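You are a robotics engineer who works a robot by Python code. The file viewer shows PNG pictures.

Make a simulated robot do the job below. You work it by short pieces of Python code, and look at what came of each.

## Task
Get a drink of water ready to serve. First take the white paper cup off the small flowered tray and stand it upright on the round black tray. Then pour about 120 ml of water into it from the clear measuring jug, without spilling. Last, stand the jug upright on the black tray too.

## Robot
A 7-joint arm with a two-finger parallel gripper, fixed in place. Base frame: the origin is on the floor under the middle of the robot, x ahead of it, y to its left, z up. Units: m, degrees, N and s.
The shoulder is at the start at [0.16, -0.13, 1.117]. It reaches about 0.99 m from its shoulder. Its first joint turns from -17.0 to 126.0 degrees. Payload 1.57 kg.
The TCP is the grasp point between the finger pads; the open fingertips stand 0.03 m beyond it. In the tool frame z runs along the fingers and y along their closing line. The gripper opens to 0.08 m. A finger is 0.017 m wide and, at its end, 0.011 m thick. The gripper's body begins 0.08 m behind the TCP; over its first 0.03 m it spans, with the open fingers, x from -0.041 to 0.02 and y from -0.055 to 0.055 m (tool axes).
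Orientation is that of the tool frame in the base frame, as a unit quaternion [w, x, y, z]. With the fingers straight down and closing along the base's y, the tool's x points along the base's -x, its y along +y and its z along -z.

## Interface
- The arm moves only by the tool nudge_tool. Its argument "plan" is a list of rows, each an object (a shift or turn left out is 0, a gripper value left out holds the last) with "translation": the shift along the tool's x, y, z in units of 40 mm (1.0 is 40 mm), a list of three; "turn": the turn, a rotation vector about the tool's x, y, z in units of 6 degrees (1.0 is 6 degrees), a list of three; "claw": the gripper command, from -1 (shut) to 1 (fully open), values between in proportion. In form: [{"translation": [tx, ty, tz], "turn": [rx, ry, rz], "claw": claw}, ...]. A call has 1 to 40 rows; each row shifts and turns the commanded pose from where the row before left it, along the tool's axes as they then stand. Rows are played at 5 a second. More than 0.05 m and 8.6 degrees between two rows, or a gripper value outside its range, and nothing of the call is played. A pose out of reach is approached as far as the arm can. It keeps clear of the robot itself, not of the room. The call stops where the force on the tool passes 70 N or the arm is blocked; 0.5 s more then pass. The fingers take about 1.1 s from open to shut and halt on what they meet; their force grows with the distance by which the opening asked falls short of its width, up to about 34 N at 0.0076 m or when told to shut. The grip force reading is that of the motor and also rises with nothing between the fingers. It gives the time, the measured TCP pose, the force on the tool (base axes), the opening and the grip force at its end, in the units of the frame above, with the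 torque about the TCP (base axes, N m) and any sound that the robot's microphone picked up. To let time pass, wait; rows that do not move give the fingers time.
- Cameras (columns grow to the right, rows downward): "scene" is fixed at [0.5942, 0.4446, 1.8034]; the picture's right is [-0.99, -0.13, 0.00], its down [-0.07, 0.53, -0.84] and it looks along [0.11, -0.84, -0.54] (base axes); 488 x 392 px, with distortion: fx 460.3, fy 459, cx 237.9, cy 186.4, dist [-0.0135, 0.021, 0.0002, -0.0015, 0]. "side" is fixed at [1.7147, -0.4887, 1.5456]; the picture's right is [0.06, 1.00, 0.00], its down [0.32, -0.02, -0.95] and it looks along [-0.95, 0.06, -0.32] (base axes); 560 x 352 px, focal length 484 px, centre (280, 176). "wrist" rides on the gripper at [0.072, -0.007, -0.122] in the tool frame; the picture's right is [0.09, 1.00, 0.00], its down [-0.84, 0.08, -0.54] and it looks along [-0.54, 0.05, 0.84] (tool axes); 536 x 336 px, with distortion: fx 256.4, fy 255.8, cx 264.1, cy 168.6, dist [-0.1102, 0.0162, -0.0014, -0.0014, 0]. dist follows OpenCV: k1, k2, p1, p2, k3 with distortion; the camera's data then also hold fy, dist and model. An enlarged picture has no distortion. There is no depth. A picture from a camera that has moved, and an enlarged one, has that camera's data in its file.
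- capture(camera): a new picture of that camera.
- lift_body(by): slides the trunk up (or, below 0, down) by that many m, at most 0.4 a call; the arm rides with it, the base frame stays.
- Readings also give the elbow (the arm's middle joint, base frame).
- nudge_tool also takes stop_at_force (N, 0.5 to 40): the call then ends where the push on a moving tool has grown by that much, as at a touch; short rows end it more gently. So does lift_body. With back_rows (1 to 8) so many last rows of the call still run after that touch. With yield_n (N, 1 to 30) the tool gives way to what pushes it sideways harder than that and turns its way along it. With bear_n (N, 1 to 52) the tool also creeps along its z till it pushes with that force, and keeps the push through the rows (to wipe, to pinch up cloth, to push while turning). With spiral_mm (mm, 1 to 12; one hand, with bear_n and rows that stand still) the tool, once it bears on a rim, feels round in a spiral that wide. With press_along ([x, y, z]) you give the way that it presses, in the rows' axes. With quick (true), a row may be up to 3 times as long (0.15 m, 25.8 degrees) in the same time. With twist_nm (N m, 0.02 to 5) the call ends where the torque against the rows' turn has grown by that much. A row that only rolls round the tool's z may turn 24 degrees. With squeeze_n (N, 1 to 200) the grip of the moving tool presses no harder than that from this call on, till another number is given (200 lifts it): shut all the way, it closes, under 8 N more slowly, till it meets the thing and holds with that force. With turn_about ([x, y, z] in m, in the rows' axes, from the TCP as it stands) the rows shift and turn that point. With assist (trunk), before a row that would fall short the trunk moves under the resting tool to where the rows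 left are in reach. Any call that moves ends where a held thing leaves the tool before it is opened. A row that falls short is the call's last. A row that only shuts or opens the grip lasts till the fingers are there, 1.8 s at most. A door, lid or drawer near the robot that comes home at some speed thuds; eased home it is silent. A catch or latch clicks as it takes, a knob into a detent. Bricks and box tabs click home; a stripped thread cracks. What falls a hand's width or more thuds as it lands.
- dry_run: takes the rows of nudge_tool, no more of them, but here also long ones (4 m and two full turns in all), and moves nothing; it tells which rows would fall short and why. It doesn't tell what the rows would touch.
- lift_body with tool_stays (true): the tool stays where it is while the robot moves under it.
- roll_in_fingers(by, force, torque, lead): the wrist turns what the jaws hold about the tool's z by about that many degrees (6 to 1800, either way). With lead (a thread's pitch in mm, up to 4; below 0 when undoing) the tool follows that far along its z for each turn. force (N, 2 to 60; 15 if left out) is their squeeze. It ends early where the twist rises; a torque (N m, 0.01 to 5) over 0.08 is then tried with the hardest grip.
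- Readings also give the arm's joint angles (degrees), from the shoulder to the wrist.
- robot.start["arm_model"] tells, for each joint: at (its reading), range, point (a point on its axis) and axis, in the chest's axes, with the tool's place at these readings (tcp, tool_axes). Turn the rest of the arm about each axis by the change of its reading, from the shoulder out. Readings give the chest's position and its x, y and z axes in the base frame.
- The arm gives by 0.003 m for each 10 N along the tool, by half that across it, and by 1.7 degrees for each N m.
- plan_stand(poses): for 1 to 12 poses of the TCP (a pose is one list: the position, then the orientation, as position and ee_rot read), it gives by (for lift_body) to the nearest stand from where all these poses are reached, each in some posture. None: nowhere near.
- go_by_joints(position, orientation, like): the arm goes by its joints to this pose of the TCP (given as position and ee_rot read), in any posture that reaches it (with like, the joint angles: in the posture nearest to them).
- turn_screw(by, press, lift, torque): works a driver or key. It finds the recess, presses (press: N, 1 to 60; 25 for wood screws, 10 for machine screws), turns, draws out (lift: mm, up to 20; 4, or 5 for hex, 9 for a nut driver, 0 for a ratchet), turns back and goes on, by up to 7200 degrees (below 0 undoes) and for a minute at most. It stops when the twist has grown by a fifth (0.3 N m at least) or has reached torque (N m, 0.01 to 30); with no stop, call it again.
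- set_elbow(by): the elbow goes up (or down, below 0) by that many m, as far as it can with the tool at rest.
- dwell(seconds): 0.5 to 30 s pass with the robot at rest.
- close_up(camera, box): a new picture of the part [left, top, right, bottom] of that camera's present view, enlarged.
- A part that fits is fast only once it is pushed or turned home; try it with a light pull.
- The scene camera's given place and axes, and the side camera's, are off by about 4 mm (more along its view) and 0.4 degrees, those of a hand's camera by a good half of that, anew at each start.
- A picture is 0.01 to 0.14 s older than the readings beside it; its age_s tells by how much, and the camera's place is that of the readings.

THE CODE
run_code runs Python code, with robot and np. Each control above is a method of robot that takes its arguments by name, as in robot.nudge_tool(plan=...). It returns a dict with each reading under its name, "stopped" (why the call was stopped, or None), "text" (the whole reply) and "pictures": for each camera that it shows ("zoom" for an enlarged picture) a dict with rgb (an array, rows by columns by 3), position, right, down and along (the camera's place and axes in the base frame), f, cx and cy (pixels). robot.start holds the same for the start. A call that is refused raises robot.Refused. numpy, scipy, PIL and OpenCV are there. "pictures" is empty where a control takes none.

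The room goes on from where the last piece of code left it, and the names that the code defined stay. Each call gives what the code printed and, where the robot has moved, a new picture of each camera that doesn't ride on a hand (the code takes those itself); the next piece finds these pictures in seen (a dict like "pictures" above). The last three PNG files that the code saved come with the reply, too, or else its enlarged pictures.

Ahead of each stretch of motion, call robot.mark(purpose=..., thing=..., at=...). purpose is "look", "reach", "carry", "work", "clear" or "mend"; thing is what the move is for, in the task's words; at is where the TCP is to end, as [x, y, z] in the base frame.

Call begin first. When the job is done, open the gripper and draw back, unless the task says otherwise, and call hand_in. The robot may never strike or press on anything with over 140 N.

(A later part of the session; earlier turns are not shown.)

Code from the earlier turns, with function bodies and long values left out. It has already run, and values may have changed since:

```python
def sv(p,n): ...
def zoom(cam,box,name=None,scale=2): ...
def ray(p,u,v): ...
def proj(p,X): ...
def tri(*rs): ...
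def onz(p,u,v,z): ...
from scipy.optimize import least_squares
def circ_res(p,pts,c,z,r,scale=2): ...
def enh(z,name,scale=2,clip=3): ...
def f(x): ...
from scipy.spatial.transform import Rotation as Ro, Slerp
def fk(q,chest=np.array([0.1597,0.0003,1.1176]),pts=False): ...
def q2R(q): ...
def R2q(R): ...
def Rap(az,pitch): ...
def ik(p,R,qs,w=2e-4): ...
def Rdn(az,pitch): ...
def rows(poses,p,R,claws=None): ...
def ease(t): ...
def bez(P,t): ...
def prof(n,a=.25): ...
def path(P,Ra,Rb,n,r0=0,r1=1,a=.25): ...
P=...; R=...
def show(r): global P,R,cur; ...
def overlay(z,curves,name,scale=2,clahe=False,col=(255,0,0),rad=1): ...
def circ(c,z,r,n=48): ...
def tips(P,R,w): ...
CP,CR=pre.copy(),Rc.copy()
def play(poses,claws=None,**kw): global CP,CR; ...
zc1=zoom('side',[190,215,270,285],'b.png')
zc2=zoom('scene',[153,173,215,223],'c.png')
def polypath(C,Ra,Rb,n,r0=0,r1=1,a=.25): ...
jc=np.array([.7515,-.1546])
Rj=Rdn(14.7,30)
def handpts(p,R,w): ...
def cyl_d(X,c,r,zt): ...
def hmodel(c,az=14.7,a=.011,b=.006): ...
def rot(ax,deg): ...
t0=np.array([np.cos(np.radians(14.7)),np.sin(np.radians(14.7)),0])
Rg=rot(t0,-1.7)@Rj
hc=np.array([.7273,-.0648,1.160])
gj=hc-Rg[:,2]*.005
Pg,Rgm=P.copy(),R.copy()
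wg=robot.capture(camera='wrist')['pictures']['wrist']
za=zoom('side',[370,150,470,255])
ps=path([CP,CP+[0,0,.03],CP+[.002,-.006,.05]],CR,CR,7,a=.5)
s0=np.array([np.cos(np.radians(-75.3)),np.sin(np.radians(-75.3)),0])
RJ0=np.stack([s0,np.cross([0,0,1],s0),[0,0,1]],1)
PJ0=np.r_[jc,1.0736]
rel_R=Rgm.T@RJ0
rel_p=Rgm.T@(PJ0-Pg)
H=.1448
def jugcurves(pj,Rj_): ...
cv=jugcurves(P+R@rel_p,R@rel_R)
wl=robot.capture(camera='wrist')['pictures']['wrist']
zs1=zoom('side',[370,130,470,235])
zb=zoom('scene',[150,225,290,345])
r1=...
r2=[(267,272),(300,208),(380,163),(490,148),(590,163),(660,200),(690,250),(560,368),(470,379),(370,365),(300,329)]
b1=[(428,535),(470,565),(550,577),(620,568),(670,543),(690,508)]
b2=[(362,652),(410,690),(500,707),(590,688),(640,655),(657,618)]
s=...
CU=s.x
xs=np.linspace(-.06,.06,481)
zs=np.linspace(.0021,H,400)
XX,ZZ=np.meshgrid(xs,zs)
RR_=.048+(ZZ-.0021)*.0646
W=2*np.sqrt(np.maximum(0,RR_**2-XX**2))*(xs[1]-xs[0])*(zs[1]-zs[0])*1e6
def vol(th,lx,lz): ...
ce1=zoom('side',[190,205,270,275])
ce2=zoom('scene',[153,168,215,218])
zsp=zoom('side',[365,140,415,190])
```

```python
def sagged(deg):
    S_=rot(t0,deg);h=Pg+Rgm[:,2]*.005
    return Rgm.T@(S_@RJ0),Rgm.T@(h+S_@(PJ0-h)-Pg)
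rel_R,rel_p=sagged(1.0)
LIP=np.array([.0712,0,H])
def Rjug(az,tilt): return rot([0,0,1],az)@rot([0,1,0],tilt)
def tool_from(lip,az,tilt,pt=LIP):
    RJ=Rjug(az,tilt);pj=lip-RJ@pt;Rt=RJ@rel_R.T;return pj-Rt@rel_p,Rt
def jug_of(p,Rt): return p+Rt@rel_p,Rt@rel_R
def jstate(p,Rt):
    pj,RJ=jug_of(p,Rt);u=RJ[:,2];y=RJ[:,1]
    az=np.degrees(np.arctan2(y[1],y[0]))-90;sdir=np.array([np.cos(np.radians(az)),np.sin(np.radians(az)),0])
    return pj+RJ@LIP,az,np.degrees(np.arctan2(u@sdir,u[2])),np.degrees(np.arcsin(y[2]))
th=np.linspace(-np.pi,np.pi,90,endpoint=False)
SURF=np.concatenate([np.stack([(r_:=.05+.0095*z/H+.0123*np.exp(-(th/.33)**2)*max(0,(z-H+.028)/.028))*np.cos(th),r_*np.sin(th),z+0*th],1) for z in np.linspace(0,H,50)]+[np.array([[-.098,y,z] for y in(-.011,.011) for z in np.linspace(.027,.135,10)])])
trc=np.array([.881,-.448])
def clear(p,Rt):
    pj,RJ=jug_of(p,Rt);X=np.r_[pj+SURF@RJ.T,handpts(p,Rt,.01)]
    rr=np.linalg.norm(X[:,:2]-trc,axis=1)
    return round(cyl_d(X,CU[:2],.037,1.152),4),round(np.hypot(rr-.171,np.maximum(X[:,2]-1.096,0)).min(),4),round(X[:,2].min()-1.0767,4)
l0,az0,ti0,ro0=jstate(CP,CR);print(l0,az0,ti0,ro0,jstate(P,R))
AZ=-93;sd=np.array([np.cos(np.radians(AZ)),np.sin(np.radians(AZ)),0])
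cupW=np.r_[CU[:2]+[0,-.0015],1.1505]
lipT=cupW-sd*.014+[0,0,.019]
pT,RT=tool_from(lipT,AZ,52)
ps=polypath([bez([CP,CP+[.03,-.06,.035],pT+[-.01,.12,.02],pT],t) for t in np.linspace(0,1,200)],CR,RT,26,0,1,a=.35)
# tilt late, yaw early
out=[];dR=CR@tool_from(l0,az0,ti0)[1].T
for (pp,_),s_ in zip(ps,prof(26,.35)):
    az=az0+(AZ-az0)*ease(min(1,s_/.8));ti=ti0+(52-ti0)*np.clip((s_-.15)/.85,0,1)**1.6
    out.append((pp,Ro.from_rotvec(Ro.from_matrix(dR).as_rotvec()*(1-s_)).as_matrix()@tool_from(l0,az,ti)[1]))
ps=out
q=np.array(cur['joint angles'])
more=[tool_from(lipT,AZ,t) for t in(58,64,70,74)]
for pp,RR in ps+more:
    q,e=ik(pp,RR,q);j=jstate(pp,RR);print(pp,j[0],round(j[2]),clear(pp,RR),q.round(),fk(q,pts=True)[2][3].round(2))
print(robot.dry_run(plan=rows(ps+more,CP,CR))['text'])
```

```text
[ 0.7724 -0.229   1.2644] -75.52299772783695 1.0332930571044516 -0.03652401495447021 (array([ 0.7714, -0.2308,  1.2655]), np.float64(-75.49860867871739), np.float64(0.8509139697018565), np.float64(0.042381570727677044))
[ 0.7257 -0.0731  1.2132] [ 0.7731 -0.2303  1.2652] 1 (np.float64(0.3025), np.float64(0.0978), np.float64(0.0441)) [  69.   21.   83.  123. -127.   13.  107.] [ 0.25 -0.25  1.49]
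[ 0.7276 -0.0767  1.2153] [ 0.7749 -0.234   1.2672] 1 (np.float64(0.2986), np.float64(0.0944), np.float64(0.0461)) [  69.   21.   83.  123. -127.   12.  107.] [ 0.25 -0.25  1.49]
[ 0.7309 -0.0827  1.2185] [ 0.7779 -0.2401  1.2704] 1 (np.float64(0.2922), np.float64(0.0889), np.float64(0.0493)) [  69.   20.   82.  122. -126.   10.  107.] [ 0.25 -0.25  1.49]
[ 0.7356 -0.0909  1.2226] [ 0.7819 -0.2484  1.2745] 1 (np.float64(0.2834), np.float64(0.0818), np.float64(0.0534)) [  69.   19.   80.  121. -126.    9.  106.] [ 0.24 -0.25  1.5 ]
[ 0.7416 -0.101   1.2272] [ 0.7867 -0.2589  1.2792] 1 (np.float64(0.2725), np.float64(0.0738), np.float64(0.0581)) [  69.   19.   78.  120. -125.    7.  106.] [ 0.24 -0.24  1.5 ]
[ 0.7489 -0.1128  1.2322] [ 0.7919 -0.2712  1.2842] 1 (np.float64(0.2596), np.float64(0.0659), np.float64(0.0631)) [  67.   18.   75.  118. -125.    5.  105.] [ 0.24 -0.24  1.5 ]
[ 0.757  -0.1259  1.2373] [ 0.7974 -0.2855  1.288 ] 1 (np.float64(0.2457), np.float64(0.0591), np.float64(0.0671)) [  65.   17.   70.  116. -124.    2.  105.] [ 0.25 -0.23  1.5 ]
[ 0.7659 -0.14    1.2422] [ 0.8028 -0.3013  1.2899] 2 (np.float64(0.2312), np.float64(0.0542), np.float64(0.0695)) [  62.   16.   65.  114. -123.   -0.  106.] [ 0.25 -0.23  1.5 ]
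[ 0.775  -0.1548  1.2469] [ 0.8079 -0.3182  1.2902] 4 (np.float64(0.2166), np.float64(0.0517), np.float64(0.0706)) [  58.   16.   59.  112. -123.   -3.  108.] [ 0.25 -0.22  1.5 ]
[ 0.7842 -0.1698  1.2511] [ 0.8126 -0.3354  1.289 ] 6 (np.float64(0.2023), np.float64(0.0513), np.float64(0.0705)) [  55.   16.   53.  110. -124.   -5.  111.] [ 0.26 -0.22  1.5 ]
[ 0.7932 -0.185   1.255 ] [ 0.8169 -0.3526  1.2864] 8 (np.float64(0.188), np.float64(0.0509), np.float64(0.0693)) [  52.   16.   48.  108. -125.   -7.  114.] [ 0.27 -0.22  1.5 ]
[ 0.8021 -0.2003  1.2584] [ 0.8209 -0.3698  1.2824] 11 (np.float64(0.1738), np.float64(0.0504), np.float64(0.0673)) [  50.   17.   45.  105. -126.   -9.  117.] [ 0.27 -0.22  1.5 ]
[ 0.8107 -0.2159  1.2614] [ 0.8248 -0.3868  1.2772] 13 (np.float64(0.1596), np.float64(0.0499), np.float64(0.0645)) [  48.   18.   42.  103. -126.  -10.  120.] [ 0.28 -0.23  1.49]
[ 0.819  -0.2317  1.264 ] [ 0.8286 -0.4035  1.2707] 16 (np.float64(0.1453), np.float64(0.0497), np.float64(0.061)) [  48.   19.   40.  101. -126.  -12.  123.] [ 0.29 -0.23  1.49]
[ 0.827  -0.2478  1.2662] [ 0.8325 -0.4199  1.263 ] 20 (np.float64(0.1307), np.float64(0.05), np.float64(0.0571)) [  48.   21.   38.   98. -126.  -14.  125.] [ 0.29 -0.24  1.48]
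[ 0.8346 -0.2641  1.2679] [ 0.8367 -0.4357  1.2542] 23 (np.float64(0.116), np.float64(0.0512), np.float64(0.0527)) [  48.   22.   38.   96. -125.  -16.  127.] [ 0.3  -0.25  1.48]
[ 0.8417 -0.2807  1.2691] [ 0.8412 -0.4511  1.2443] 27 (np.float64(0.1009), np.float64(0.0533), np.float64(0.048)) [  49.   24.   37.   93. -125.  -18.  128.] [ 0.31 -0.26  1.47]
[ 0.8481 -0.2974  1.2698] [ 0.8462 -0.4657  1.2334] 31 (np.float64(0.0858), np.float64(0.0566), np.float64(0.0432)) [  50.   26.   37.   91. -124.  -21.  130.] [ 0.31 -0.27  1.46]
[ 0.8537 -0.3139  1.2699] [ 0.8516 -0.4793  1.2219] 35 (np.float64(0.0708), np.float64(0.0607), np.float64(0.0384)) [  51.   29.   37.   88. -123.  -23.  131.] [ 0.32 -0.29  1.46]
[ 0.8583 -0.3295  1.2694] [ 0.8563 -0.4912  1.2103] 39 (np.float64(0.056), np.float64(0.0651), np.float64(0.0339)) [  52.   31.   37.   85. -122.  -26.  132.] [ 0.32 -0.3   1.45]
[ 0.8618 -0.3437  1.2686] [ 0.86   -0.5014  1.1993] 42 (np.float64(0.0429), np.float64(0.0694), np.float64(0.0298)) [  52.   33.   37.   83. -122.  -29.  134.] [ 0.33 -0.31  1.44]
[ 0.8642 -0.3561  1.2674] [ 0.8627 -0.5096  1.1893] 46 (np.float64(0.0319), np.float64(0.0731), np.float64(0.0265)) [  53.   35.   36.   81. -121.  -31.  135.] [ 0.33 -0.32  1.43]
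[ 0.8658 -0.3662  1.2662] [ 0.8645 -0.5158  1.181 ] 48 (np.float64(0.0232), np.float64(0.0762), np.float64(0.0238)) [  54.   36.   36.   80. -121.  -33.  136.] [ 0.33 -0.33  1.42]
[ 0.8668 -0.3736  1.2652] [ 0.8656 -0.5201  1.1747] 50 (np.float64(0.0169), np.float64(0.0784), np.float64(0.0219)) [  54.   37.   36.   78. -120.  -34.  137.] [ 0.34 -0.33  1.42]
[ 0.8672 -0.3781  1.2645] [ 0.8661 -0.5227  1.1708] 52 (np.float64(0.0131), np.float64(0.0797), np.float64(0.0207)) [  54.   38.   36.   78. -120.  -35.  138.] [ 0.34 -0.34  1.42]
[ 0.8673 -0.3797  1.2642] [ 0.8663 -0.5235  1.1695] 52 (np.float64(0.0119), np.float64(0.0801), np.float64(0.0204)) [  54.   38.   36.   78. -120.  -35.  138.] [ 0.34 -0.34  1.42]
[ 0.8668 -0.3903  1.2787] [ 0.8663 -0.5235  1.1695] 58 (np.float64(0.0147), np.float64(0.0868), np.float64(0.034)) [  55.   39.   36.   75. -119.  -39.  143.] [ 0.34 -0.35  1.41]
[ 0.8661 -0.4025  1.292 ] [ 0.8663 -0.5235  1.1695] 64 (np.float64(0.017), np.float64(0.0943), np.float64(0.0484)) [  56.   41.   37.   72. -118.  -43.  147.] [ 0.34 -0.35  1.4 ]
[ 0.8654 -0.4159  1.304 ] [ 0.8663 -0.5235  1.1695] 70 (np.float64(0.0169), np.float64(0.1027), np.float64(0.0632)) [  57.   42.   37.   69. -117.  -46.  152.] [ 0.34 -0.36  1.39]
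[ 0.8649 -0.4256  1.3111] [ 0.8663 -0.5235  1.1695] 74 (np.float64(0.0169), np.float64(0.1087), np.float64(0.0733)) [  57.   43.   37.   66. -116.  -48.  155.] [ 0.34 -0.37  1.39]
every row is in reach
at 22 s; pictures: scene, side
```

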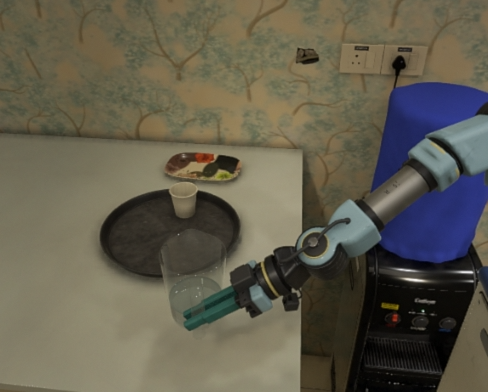

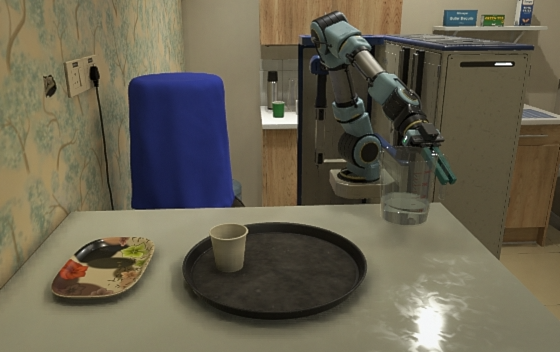

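```python
pT,RT=tool_from(lipT+[0,0,.005]-sd*.002,AZ,50)
ps=polypath([bez([CP,CP+[.03,-.06,.03],pT+[-.01,.12,.015],pT],t) for t in np.linspace(0,1,200)],CR,RT,26,0,1,a=.35)
out=[]
for (pp,_),s_ in zip(ps,prof(26,.35)):
    az=az0+(AZ-az0)*ease(min(1,s_/.8));ti=ti0+(50-ti0)*np.clip((s_-.15)/.85,0,1)**1.6
    out.append((pp,Ro.from_rotvec(Ro.from_matrix(dR).as_rotvec()*(1-s_)).as_matrix()@tool_from(l0,az,ti)[1]))
print(np.min([clear(*o) for o in out],0))
robot.mark(purpose='carry',thing='clear measuring jug',at=pT.tolist())
r=play(out);print(P-CP,jstate(P,R))
cv=jugcurves(*jug_of(P,R))+[circ(CU[:2],CU[2],CU[3])]
zs2=zoom('side',[195,145,335,275]);overlay(zs2,cv,'a.png',clahe=True)
zb2=zoom('scene',[135,125,235,235]);overlay(zb2,cv,'b.png',clahe=True)
wp=robot.capture(camera='wrist')['pictures']['wrist'];overlay(wp,cv,'c.png',clahe=True)
zwp=zoom('wrist',[0,0,340,270])
```

```text
[0.0162 0.0469 0.021 ]
time: 27.7
position: [0.8668, -0.3752, 1.264]
ee_rot: [0.468, 0.219, 0.788, 0.336]
force: [-0.8, 0.0, -5.2]
wrist_torque: [0.14, 0.04, 0.01]
grip_width: 0.0096
grasp_force: 33.7
joint angles: [52.4, 36.3, 33.1, 78.5, -117.6, -35.8, 135.7]
elbow: [0.3383, -0.3246, 1.4223]
joints allow a turn about the tool's z of: [40.0, -330.0]
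trunk travel left (down, up): [-0.692, 0.098]
chest position: [0.1598, -0.0001, 1.1163]
chest axes: [[1.0, 0.0, -0.0007], [0.0, 1.0, 0.0003], [0.0007, -0.0003, 1.0]]
[-0.0008 -0.0007 -0.0002] (array([ 0.8658, -0.5223,  1.1745]), np.float64(-92.910987825139), np.float64(49.94948758366093), np.float64(0.0004082561506442424))
at 28 s; pictures: scene, side, a.png, b.png, c.png
```

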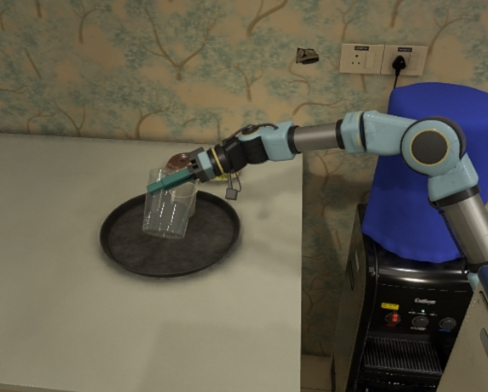

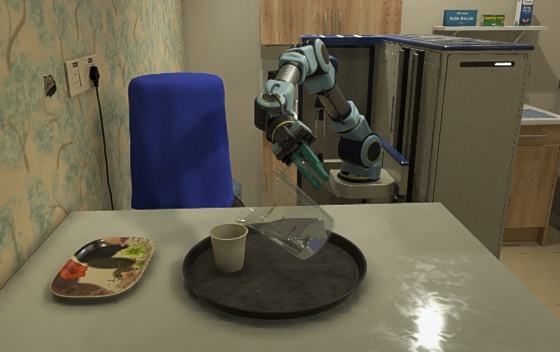

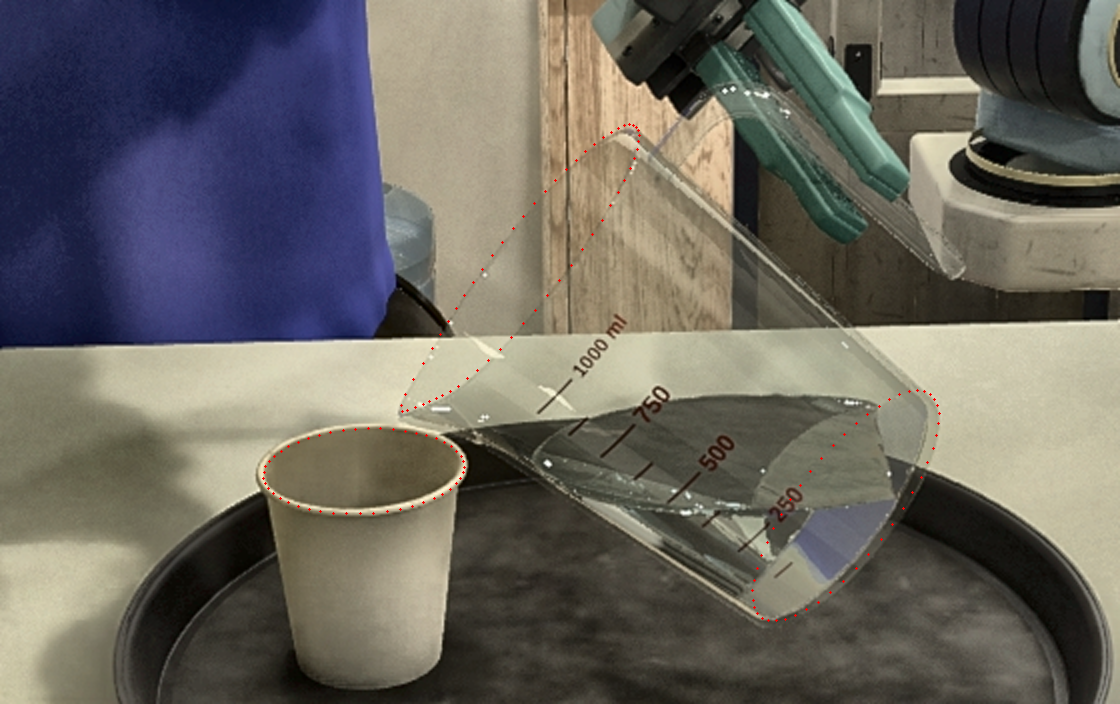

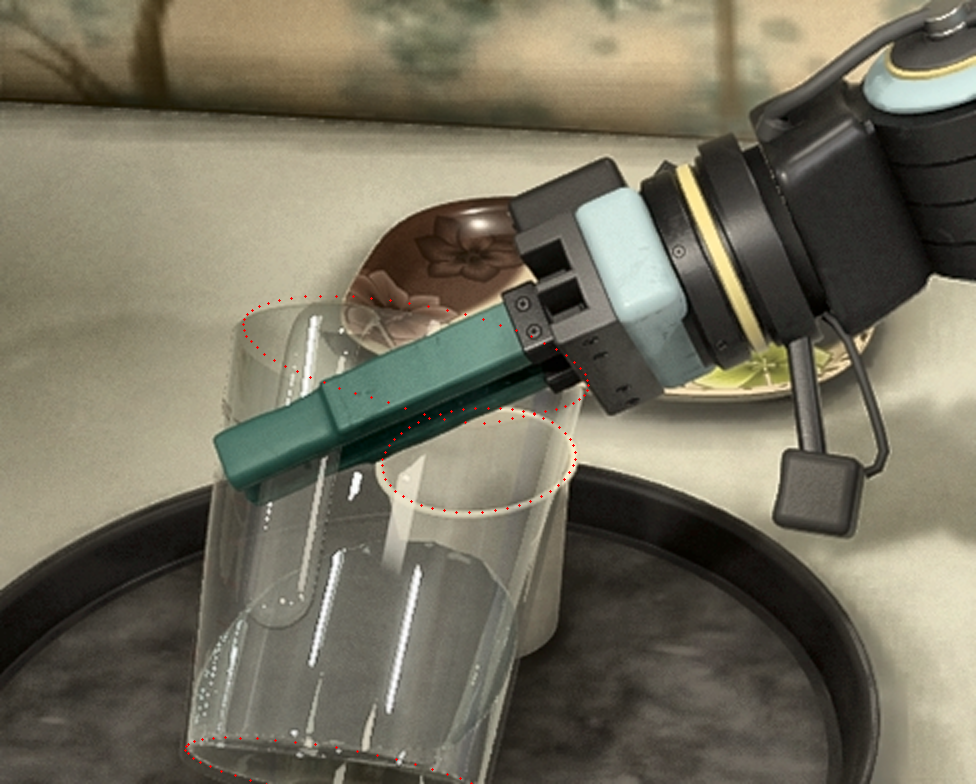

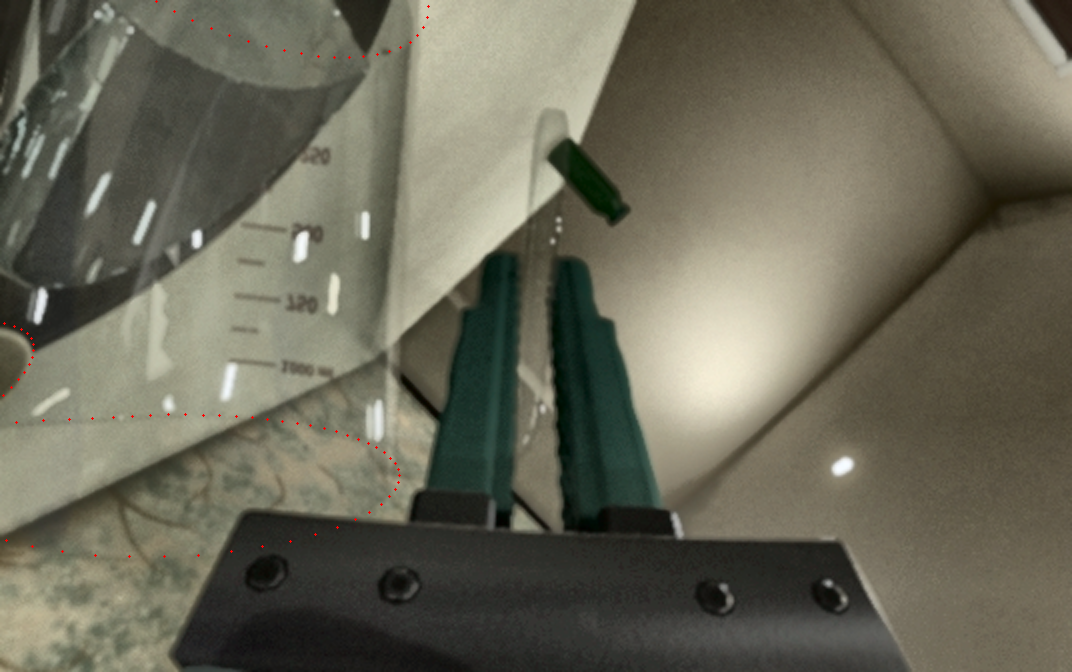

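```python
lipP=np.array([.8668,-.5212,1.1695])
robot.mark(purpose='work',thing='clear measuring jug',at=tool_from(lipP,AZ,66)[0].tolist())
lcur=jstate(CP,CR)[0]
tl=[50.5,51.5,52.8,54.1,55.2,56.1,56.8,57.4]+list(np.arange(57.9,63.01,.34))
ps=[tool_from(lcur+(lipP-lcur)*min(1,(t-50)/7),AZ,t) for t in tl]
r=play(ps);print(jstate(P,R))
def lev(z): return circ(CU[:2],z,np.interp(z,[CU[4],CU[2]],[.0257,.0343]),72)
pa=zoom('side',[195,195,290,262],'a.png')
pb=zoom('scene',[153,163,215,213]);enh(pb,'b.png')
pc=zoom('side',[195,145,345,275]);overlay(pc,jugcurves(*jug_of(P,R)),'c.png',clahe=True)
```

```text
time: 33.3
position: [0.8669, -0.3988, 1.2901]
ee_rot: [0.442, 0.271, 0.742, 0.424]
force: [-0.3, 0.1, -3.7]
wrist_torque: [0.09, 0.03, 0.0]
grip_width: 0.0096
grasp_force: 33.9
joint angles: [54.3, 39.4, 33.7, 72.4, -115.9, -43.2, 146.0]
elbow: [0.3397, -0.3409, 1.4085]
joints allow a turn about the tool's z of: [30.0, -340.0]
trunk travel left (down, up): [-0.692, 0.098]
chest position: [0.1594, -0.0003, 1.1173]
chest axes: [[1.0, 0.0, -0.0007], [0.0, 1.0, 0.0004], [0.0007, -0.0004, 1.0]]
(array([ 0.8662, -0.5216,  1.1694]), np.float64(-93.00030304212616), np.float64(63.137110196798105), np.float64(-0.3554368379100631))
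at 35 s; pictures: scene, side, a.png, b.png, c.png
```

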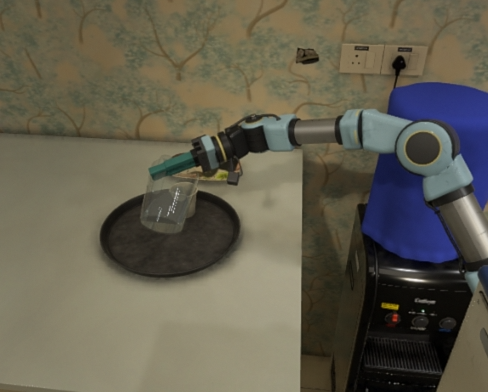

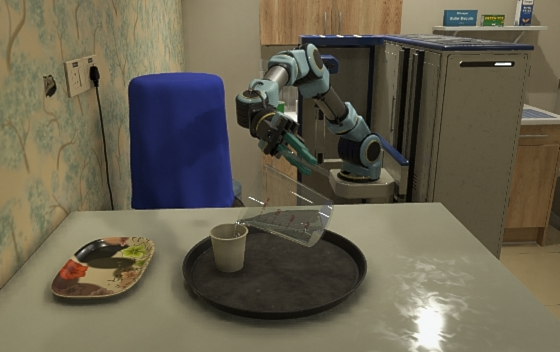

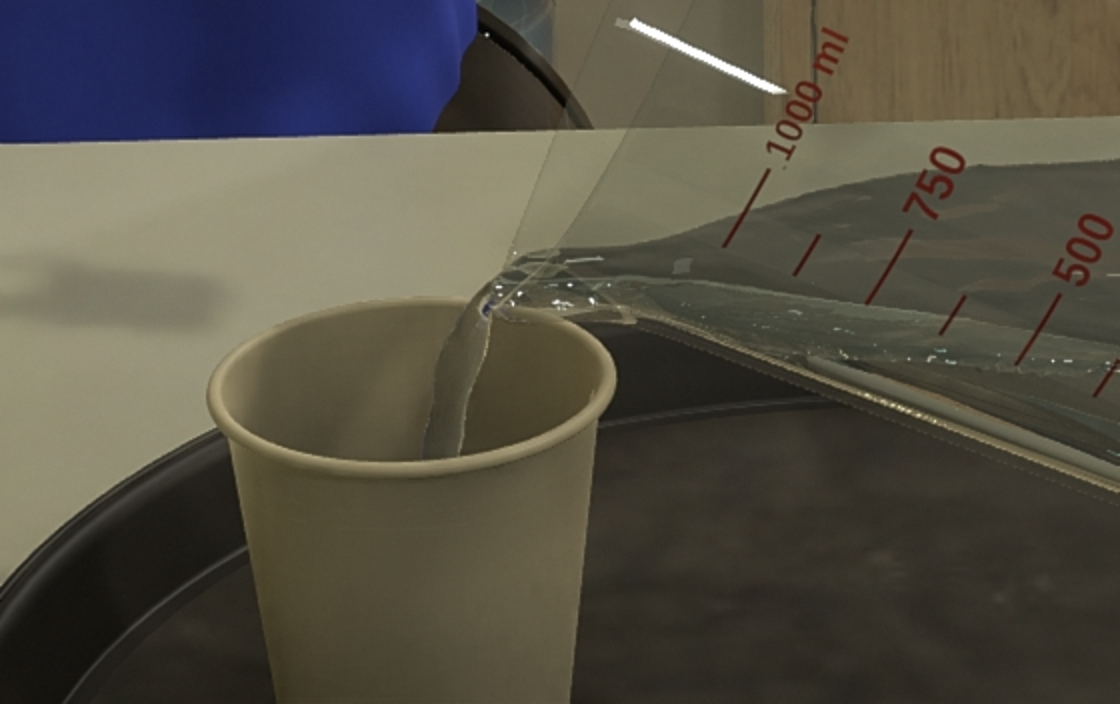

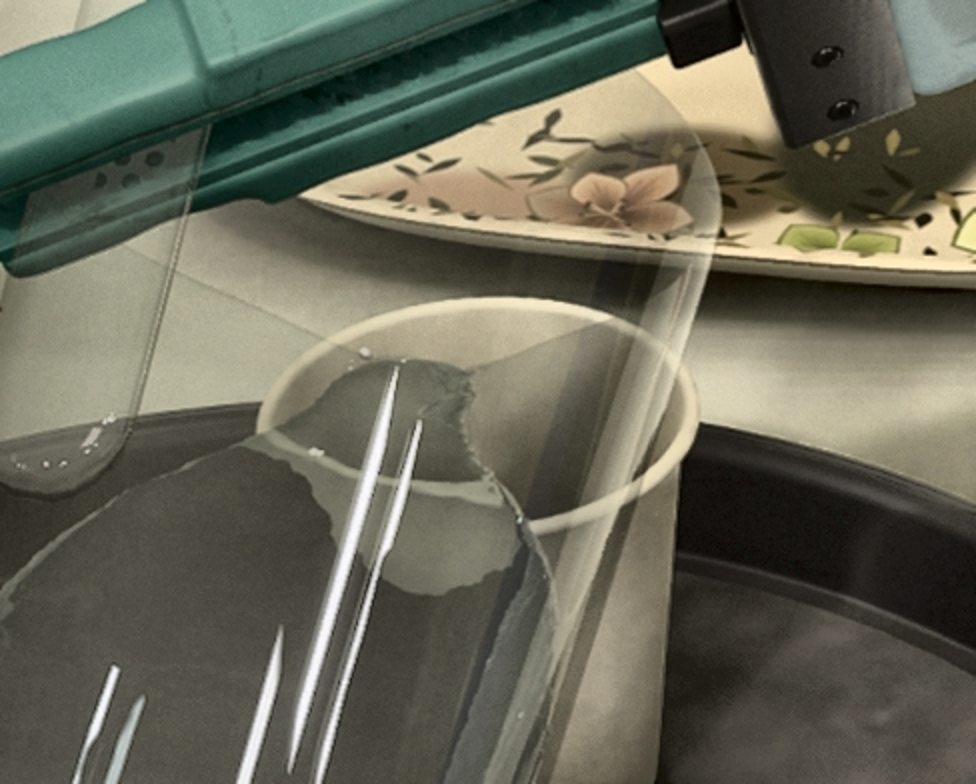

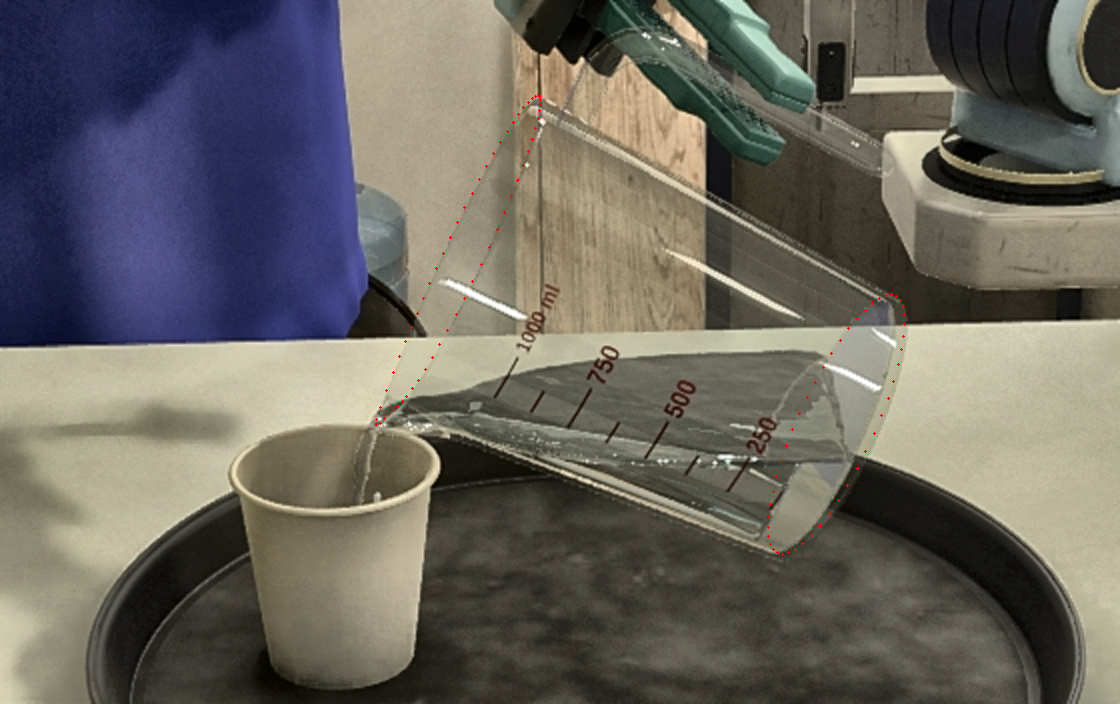

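```python
r_=robot.close_up(camera='side',box=[195,195,290,262]);pa=r_['pictures']['zoom'];print(r_['text'])
overlay(pa,[],'a.png')
pb=zoom('scene',[153,168,215,218]);overlay(pb,[],'b.png',clahe=True)
pc=zoom('side',[230,185,340,255])
def waterline(pj,RJ,V):
    u=RJ[2]  # world up in jug frame
    hh=XX*u[0]+ZZ*u[2];o=np.argsort(hh.ravel());cs=np.cumsum(W.ravel()[o]);h=hh.ravel()[o][np.searchsorted(cs,V)]
    pts=[]
    for a in np.linspace(-np.pi,np.pi,120):
        k=np.cos(a)*u[0]+np.sin(a)*u[1];r0=.048-.0021*.0646
        z=(h-r0*k)/(u[2]+.0646*k)
        if .0021<z<H: r=r0+.0646*z;pts.append([r*np.cos(a),r*np.sin(a),z])
    return pj+np.array(pts)@RJ.T
pj,RJ=jug_of(P,R);pj=pj+[0,0,-.0015]
overlay(pc,[waterline(pj,RJ,V) for V in(288,228,168)]+jugcurves(pj,RJ),'c.png',clahe=True)
```

```text
5.25 times; it has an f, cx and cy of its own
at 40 s; pictures: a.png, b.png, c.png
```

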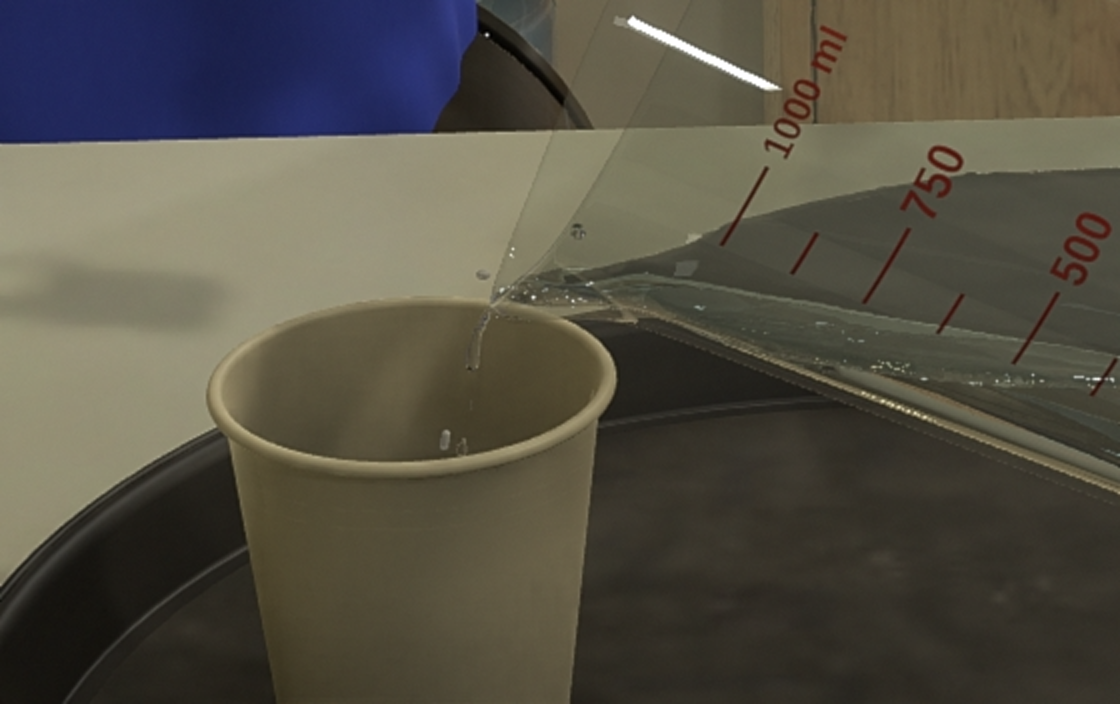

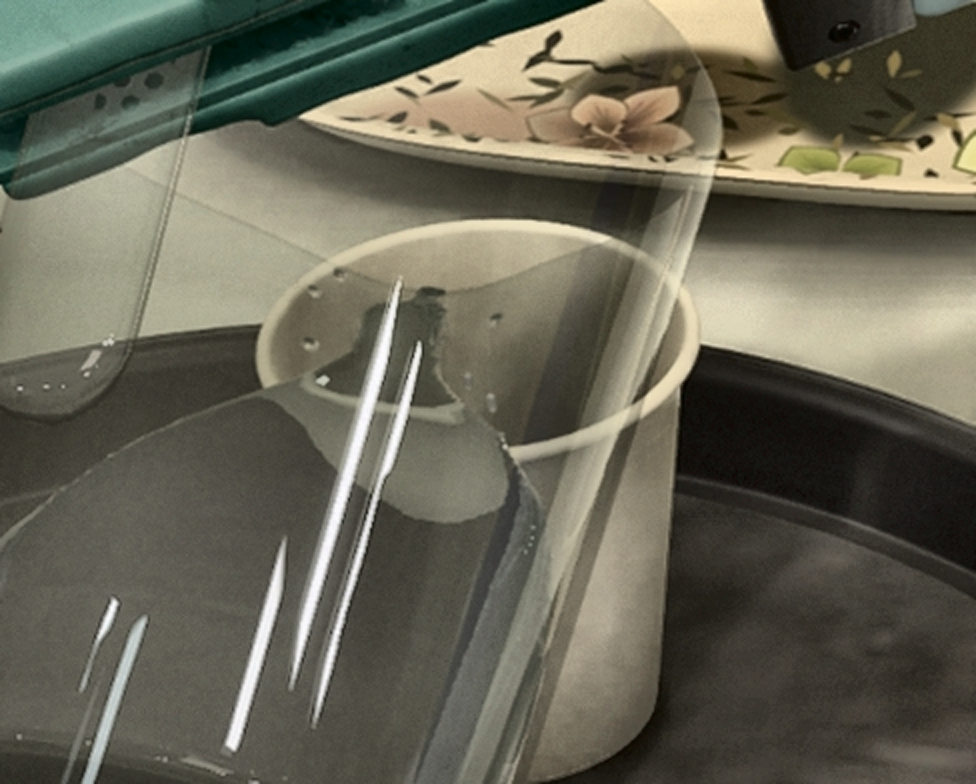

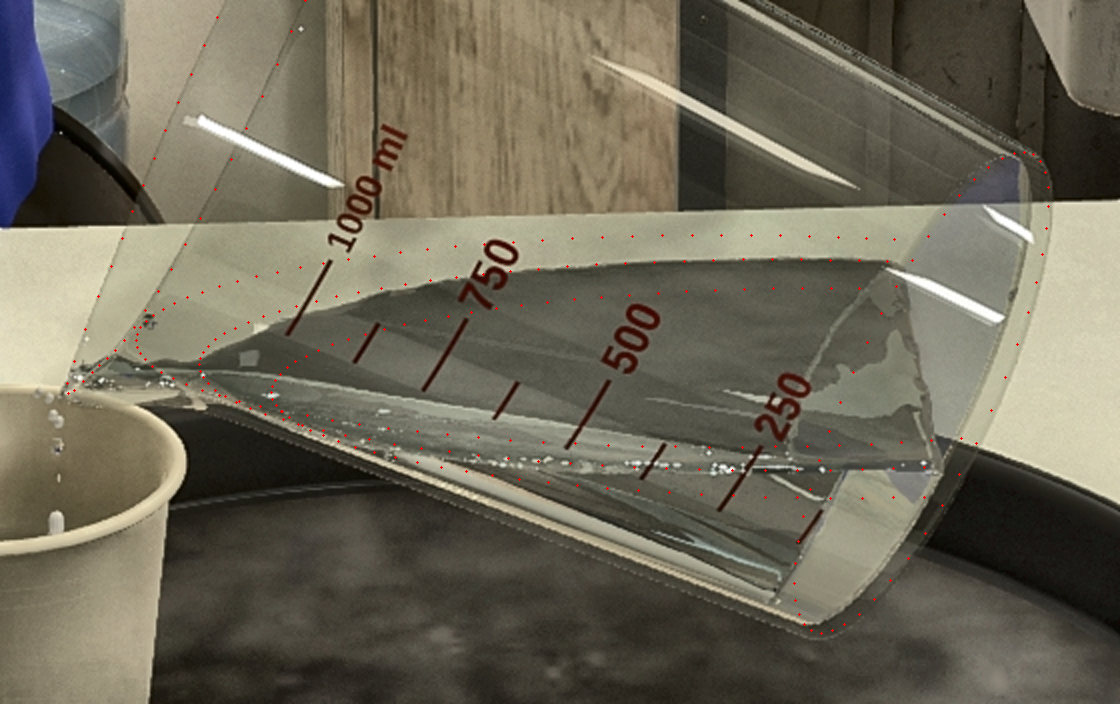

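```python
lipQ=lipP+[0,-.002,-.005]
robot.mark(purpose='work',thing='clear measuring jug',at=tool_from(lipQ,AZ,68.2)[0].tolist())
ps=[tool_from(lipP+(lipQ-lipP)*s_,AZ,63+5.2*s_) for s_ in prof(9,.3)]
ps+=[ps[-1]]*10
lipB=lipQ+[0,0,.008]
ps+=[tool_from(lipQ+(lipB-lipQ)*s_**2,AZ,68.2-14.2*s_) for s_ in prof(11,.35)]
print(np.min([clear(*o) for o in ps],0))
r=play(ps);print(jstate(P,R))
pa=zoom('side',[190,205,270,275]);overlay(pa,[],'a.png')
pb=zoom('scene',[153,168,215,218]);overlay(pb,[],'b.png',clahe=True)
pc=zoom('side',[230,190,340,260])
pj,RJ=jug_of(P,R);pj=pj+[0,0,-.0015]
overlay(pc,[waterline(pj,RJ,V) for V in(228,168,108)]+jugcurves(pj,RJ),'c.png',clahe=True)
```

```text
[0.0119 0.0839 0.0278]
time: 46.4
position: [0.8686, -0.3833, 1.2726]
ee_rot: [0.462, 0.234, 0.774, 0.364]
force: [0.2, 0.3, -3.6]
wrist_torque: [0.05, 0.01, -0.05]
grip_width: 0.0095
grasp_force: 34.4
joint angles: [53.3, 37.6, 34.0, 76.3, -117.6, -37.9, 138.8]
elbow: [0.3421, -0.3363, 1.4183]
joints allow a turn about the tool's z of: [30.0, -340.0]
trunk travel left (down, up): [-0.692, 0.098]
chest position: [0.1593, -0.0003, 1.1168]
chest axes: [[1.0, 0.0, -0.0007], [0.0, 1.0, 0.0003], [0.0007, -0.0003, 1.0]]
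(array([ 0.8683, -0.5238,  1.173 ]), np.float64(-92.88878097023952), np.float64(53.98333780962339), np.float64(0.13067465925236327))
at 47 s; pictures: scene, side, a.png, b.png, c.png
```

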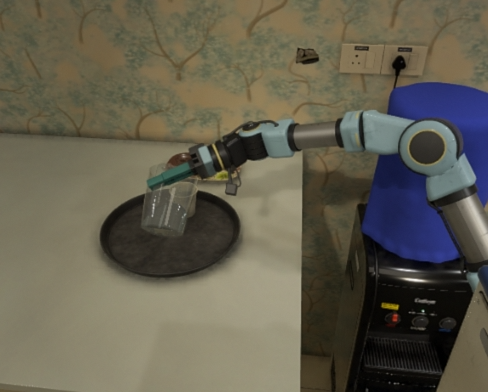

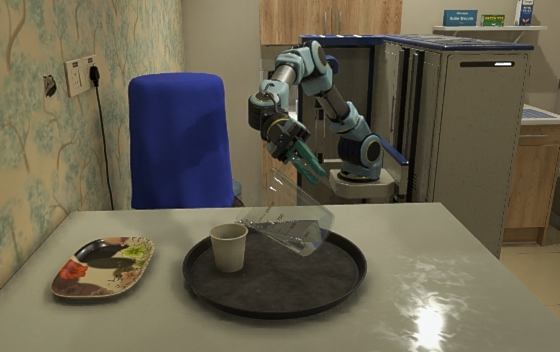

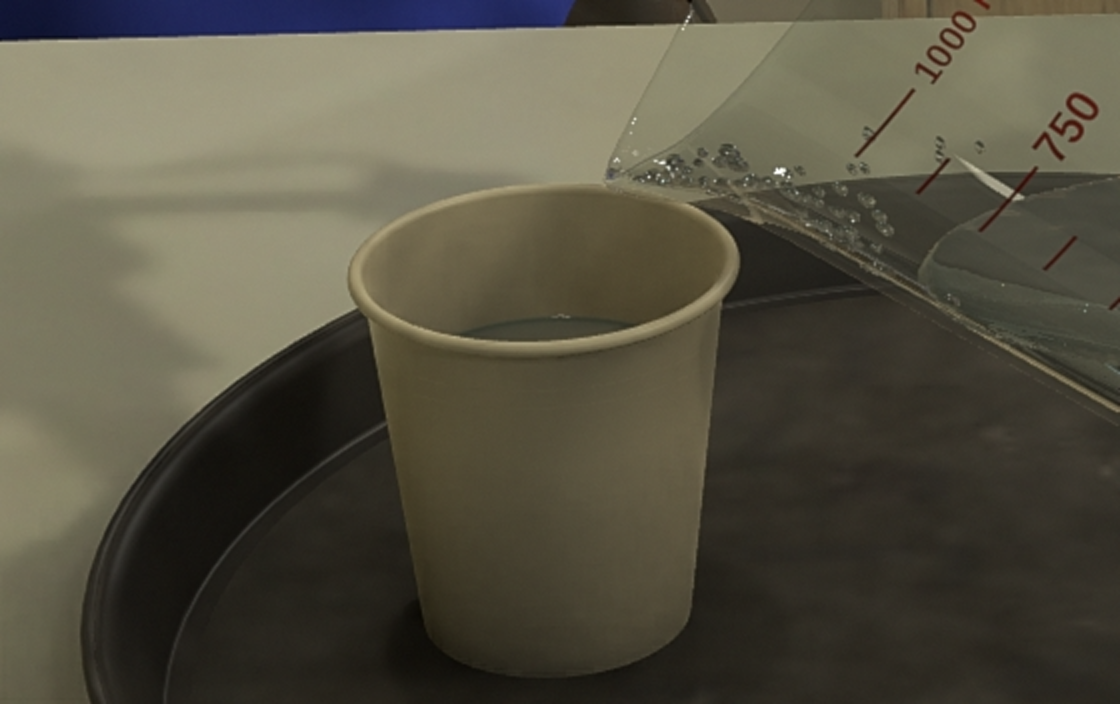

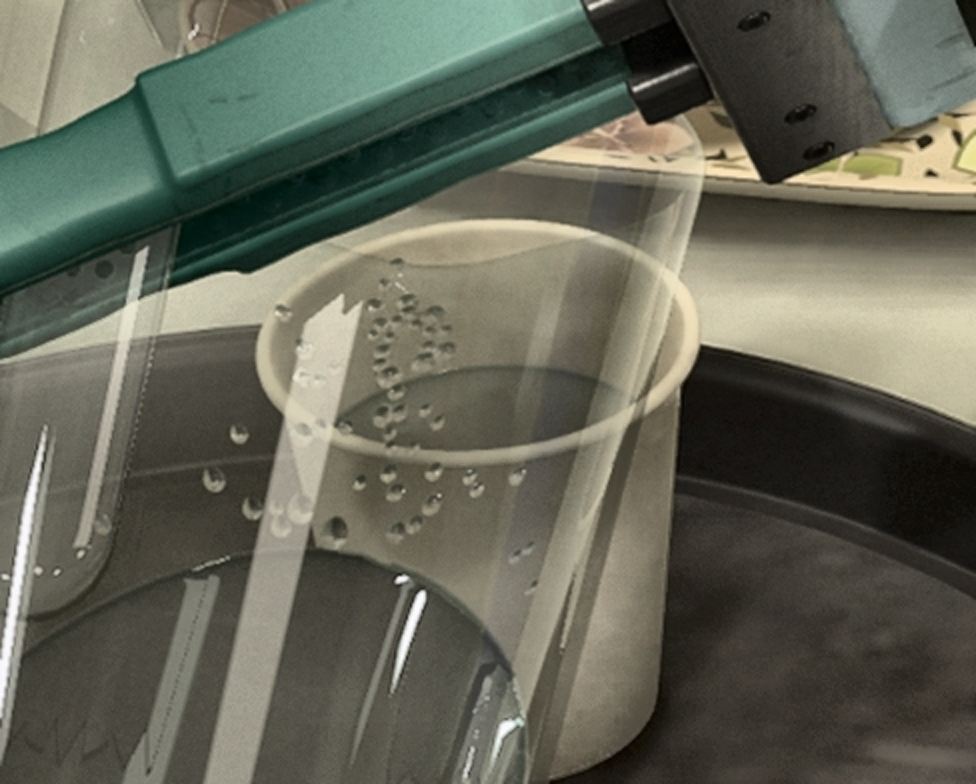

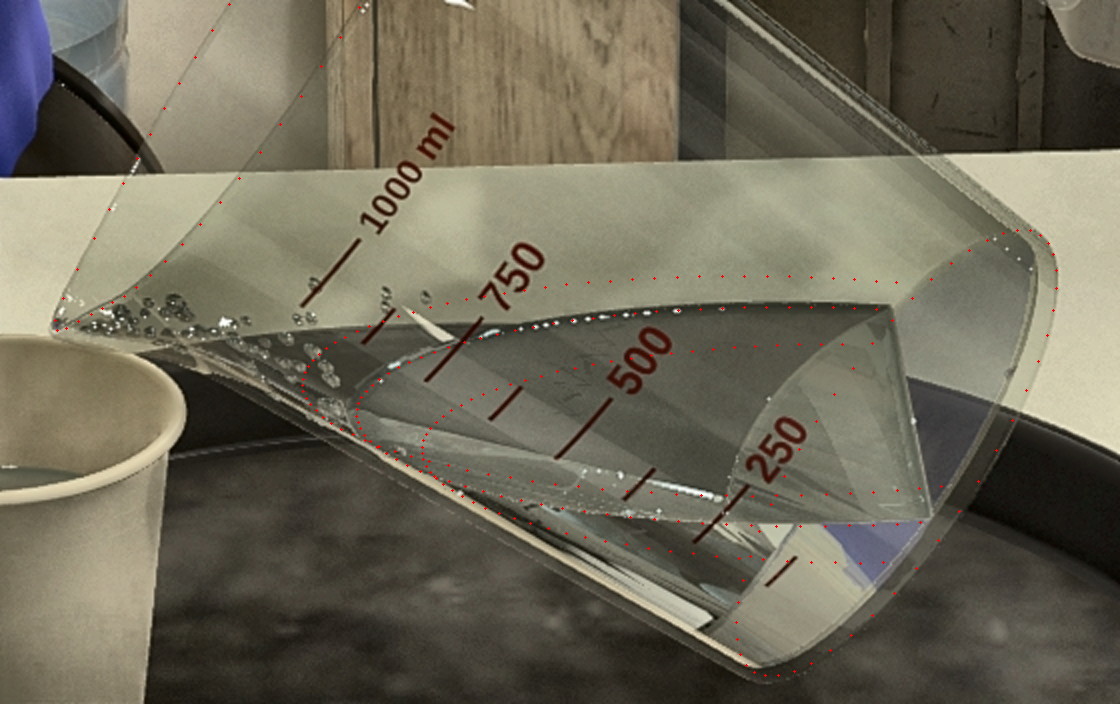

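```python
def cuplevel(z,pts):
    s=least_squares(lambda x:circ_res(z,pts,CU[:2],x[0],np.interp(x[0],[CU[4],CU[2]],[.0257,.0343])),[1.125],diff_step=1e-4)
    out=[]
    for zb_ in (.001,.005):
        zz=np.linspace(CU[4]+zb_,s.x[0],500);rr=np.interp(zz,[CU[4],CU[2]],[.0257,.0343]);out.append(round(float(np.sum(np.pi*rr**2)*(zz[1]-zz[0])*1e6)))
    return s.x[0],out
print(cuplevel(pa,[(465,333),(510,321),(555,317),(600,319),(630,325)]),cuplevel(pb,[(345,410),(430,375),(500,366),(570,372),(625,392)]))
jT=np.array([.872,-.398,1.0767])
pS,RS=tool_from(jT,AZ,0,pt=np.zeros(3));print(pS)
pj0,_=jug_of(CP,CR)
E=np.array([.05,0,0]);e0=pj0+Rjug(AZ,54)@E;e1=jT+Rjug(AZ,0)@E+[0,0,.009]
print(e0,e1)
ps=[tool_from(bez([e0,e0+[0,.012,-.002],e1+[0,.01,.012],e1],s_),AZ,54*(1-s_),pt=E) for s_ in prof(18,.35)]
for o in ps:print(o[0],jstate(*o)[0],round(jstate(*o)[2]),clear(*o))
print(robot.dry_run(plan=rows(ps,CP,CR))['text'])
```

```text
(np.float64(1.1247029442299203), [122, 114]) (np.float64(1.123563136786266), [119, 110])
[ 0.8703 -0.3059  1.1666]
[ 0.8736 -0.3938  1.1045] [ 0.8694 -0.4479  1.0857]
[ 0.8677 -0.381   1.272 ] [ 0.8668 -0.5223  1.1736] 54 (np.float64(0.0168), np.float64(0.0833), np.float64(0.0278))
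[ 0.8679 -0.376   1.2715] [ 0.8669 -0.5197  1.1767] 52 (np.float64(0.0197), np.float64(0.0816), np.float64(0.0276))
[ 0.8682 -0.3686  1.2704] [ 0.867  -0.5161  1.1815] 50 (np.float64(0.0242), np.float64(0.0793), np.float64(0.0273))
[ 0.8686 -0.3599  1.2684] [ 0.8671 -0.512   1.1876] 47 (np.float64(0.0299), np.float64(0.0767), np.float64(0.0268))
[ 0.8689 -0.3512  1.2654] [ 0.8672 -0.508   1.1944] 43 (np.float64(0.0361), np.float64(0.0742), np.float64(0.0262))
[ 0.8691 -0.3432  1.2613] [ 0.8672 -0.5046  1.2012] 39 (np.float64(0.041), np.float64(0.0719), np.float64(0.0254))
[ 0.8693 -0.3366  1.2563] [ 0.8671 -0.5017  1.2076] 35 (np.float64(0.0444), np.float64(0.0698), np.float64(0.0245))
[ 0.8694 -0.3312  1.2503] [ 0.8671 -0.4993  1.2133] 31 (np.float64(0.0464), np.float64(0.0677), np.float64(0.0234))
[ 0.8695 -0.3268  1.2434] [ 0.8671 -0.4971  1.2183] 27 (np.float64(0.0472), np.float64(0.0655), np.float64(0.0222))
[ 0.8695 -0.3231  1.2356] [ 0.867  -0.4948  1.2225] 23 (np.float64(0.0471), np.float64(0.0634), np.float64(0.0208))
[ 0.8696 -0.3201  1.227 ] [ 0.8671 -0.4923  1.2259] 19 (np.float64(0.0464), np.float64(0.0621), np.float64(0.0192))
[ 0.8696 -0.3173  1.2176] [ 0.8671 -0.4892  1.2285] 15 (np.float64(0.0455), np.float64(0.062), np.float64(0.0174))
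[ 0.8697 -0.3147  1.2075] [ 0.8673 -0.4854  1.2303] 11 (np.float64(0.0448), np.float64(0.0543), np.float64(0.0155))
[ 0.8699 -0.3122  1.1976] [ 0.8675 -0.4811  1.2311] 7 (np.float64(0.0445), np.float64(0.0448), np.float64(0.0135))
[ 0.87   -0.3098  1.1888] [ 0.8678 -0.4767  1.2312] 4 (np.float64(0.0449), np.float64(0.037), np.float64(0.0117))
[ 0.8702 -0.3078  1.1817] [ 0.868  -0.4728  1.231 ] 2 (np.float64(0.0457), np.float64(0.0316), np.float64(0.0103))
[ 0.8703 -0.3064  1.1772] [ 0.8682 -0.4701  1.2306] 0 (np.float64(0.0464), np.float64(0.0285), np.float64(0.0093))
[ 0.8703 -0.3059  1.1756] [ 0.8683 -0.4691  1.2305] 0 (np.float64(0.0467), np.float64(0.0275), np.float64(0.009))
every row is in reach
at 47 s; pictures: scene, side
```

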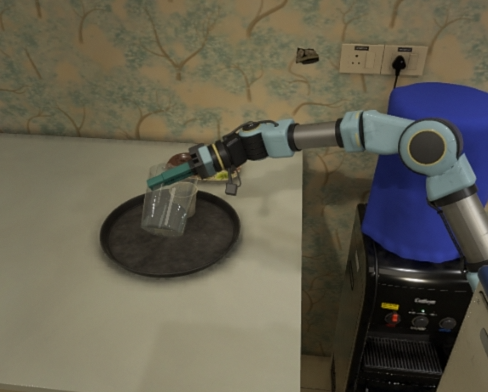

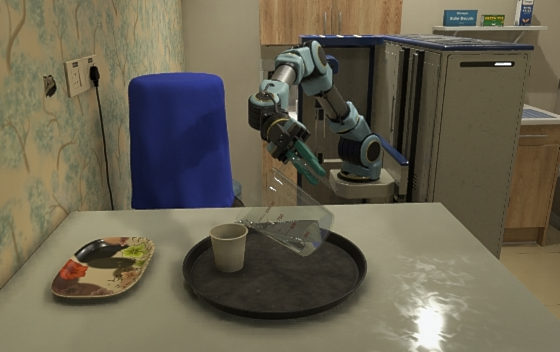

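```python
robot.mark(purpose='carry',thing='clear measuring jug',at=pS.tolist())
r=play(ps);print(jstate(P,R),jug_of(P,R)[0])
cv=jugcurves(*jug_of(P,R))
za=zoom('side',[240,170,370,285]);overlay(za,cv,'a.png',clahe=True)
zb=zoom('scene',[115,170,235,275]);overlay(zb,cv,'b.png',clahe=True)
```

```text
time: 51.0
position: [0.87, -0.306, 1.1767]
ee_rot: [0.498, 0.009, 0.866, -0.032]
force: [0.2, -0.4, -4.1]
wrist_torque: [0.27, -0.01, 0.02]
grip_width: 0.0095
grasp_force: 34.2
joint angles: [42.3, 31.6, 34.8, 96.2, -132.0, 3.3, 110.2]
elbow: [0.3508, -0.2729, 1.4456]
joints allow a turn about the tool's z of: [150.0, -310.0]
trunk travel left (down, up): [-0.692, 0.098]
chest position: [0.1594, -0.0001, 1.117]
chest axes: [[1.0, 0.0, -0.0007], [0.0, 1.0, 0.0002], [0.0007, -0.0002, 1.0]]
(array([ 0.8682, -0.4693,  1.2314]), np.float64(-92.95558298310281), np.float64(0.06735701740097402), np.float64(-0.16641467074485145)) [ 0.8715 -0.398   1.0867]
at 51 s; pictures: scene, side, a.png, b.png
```

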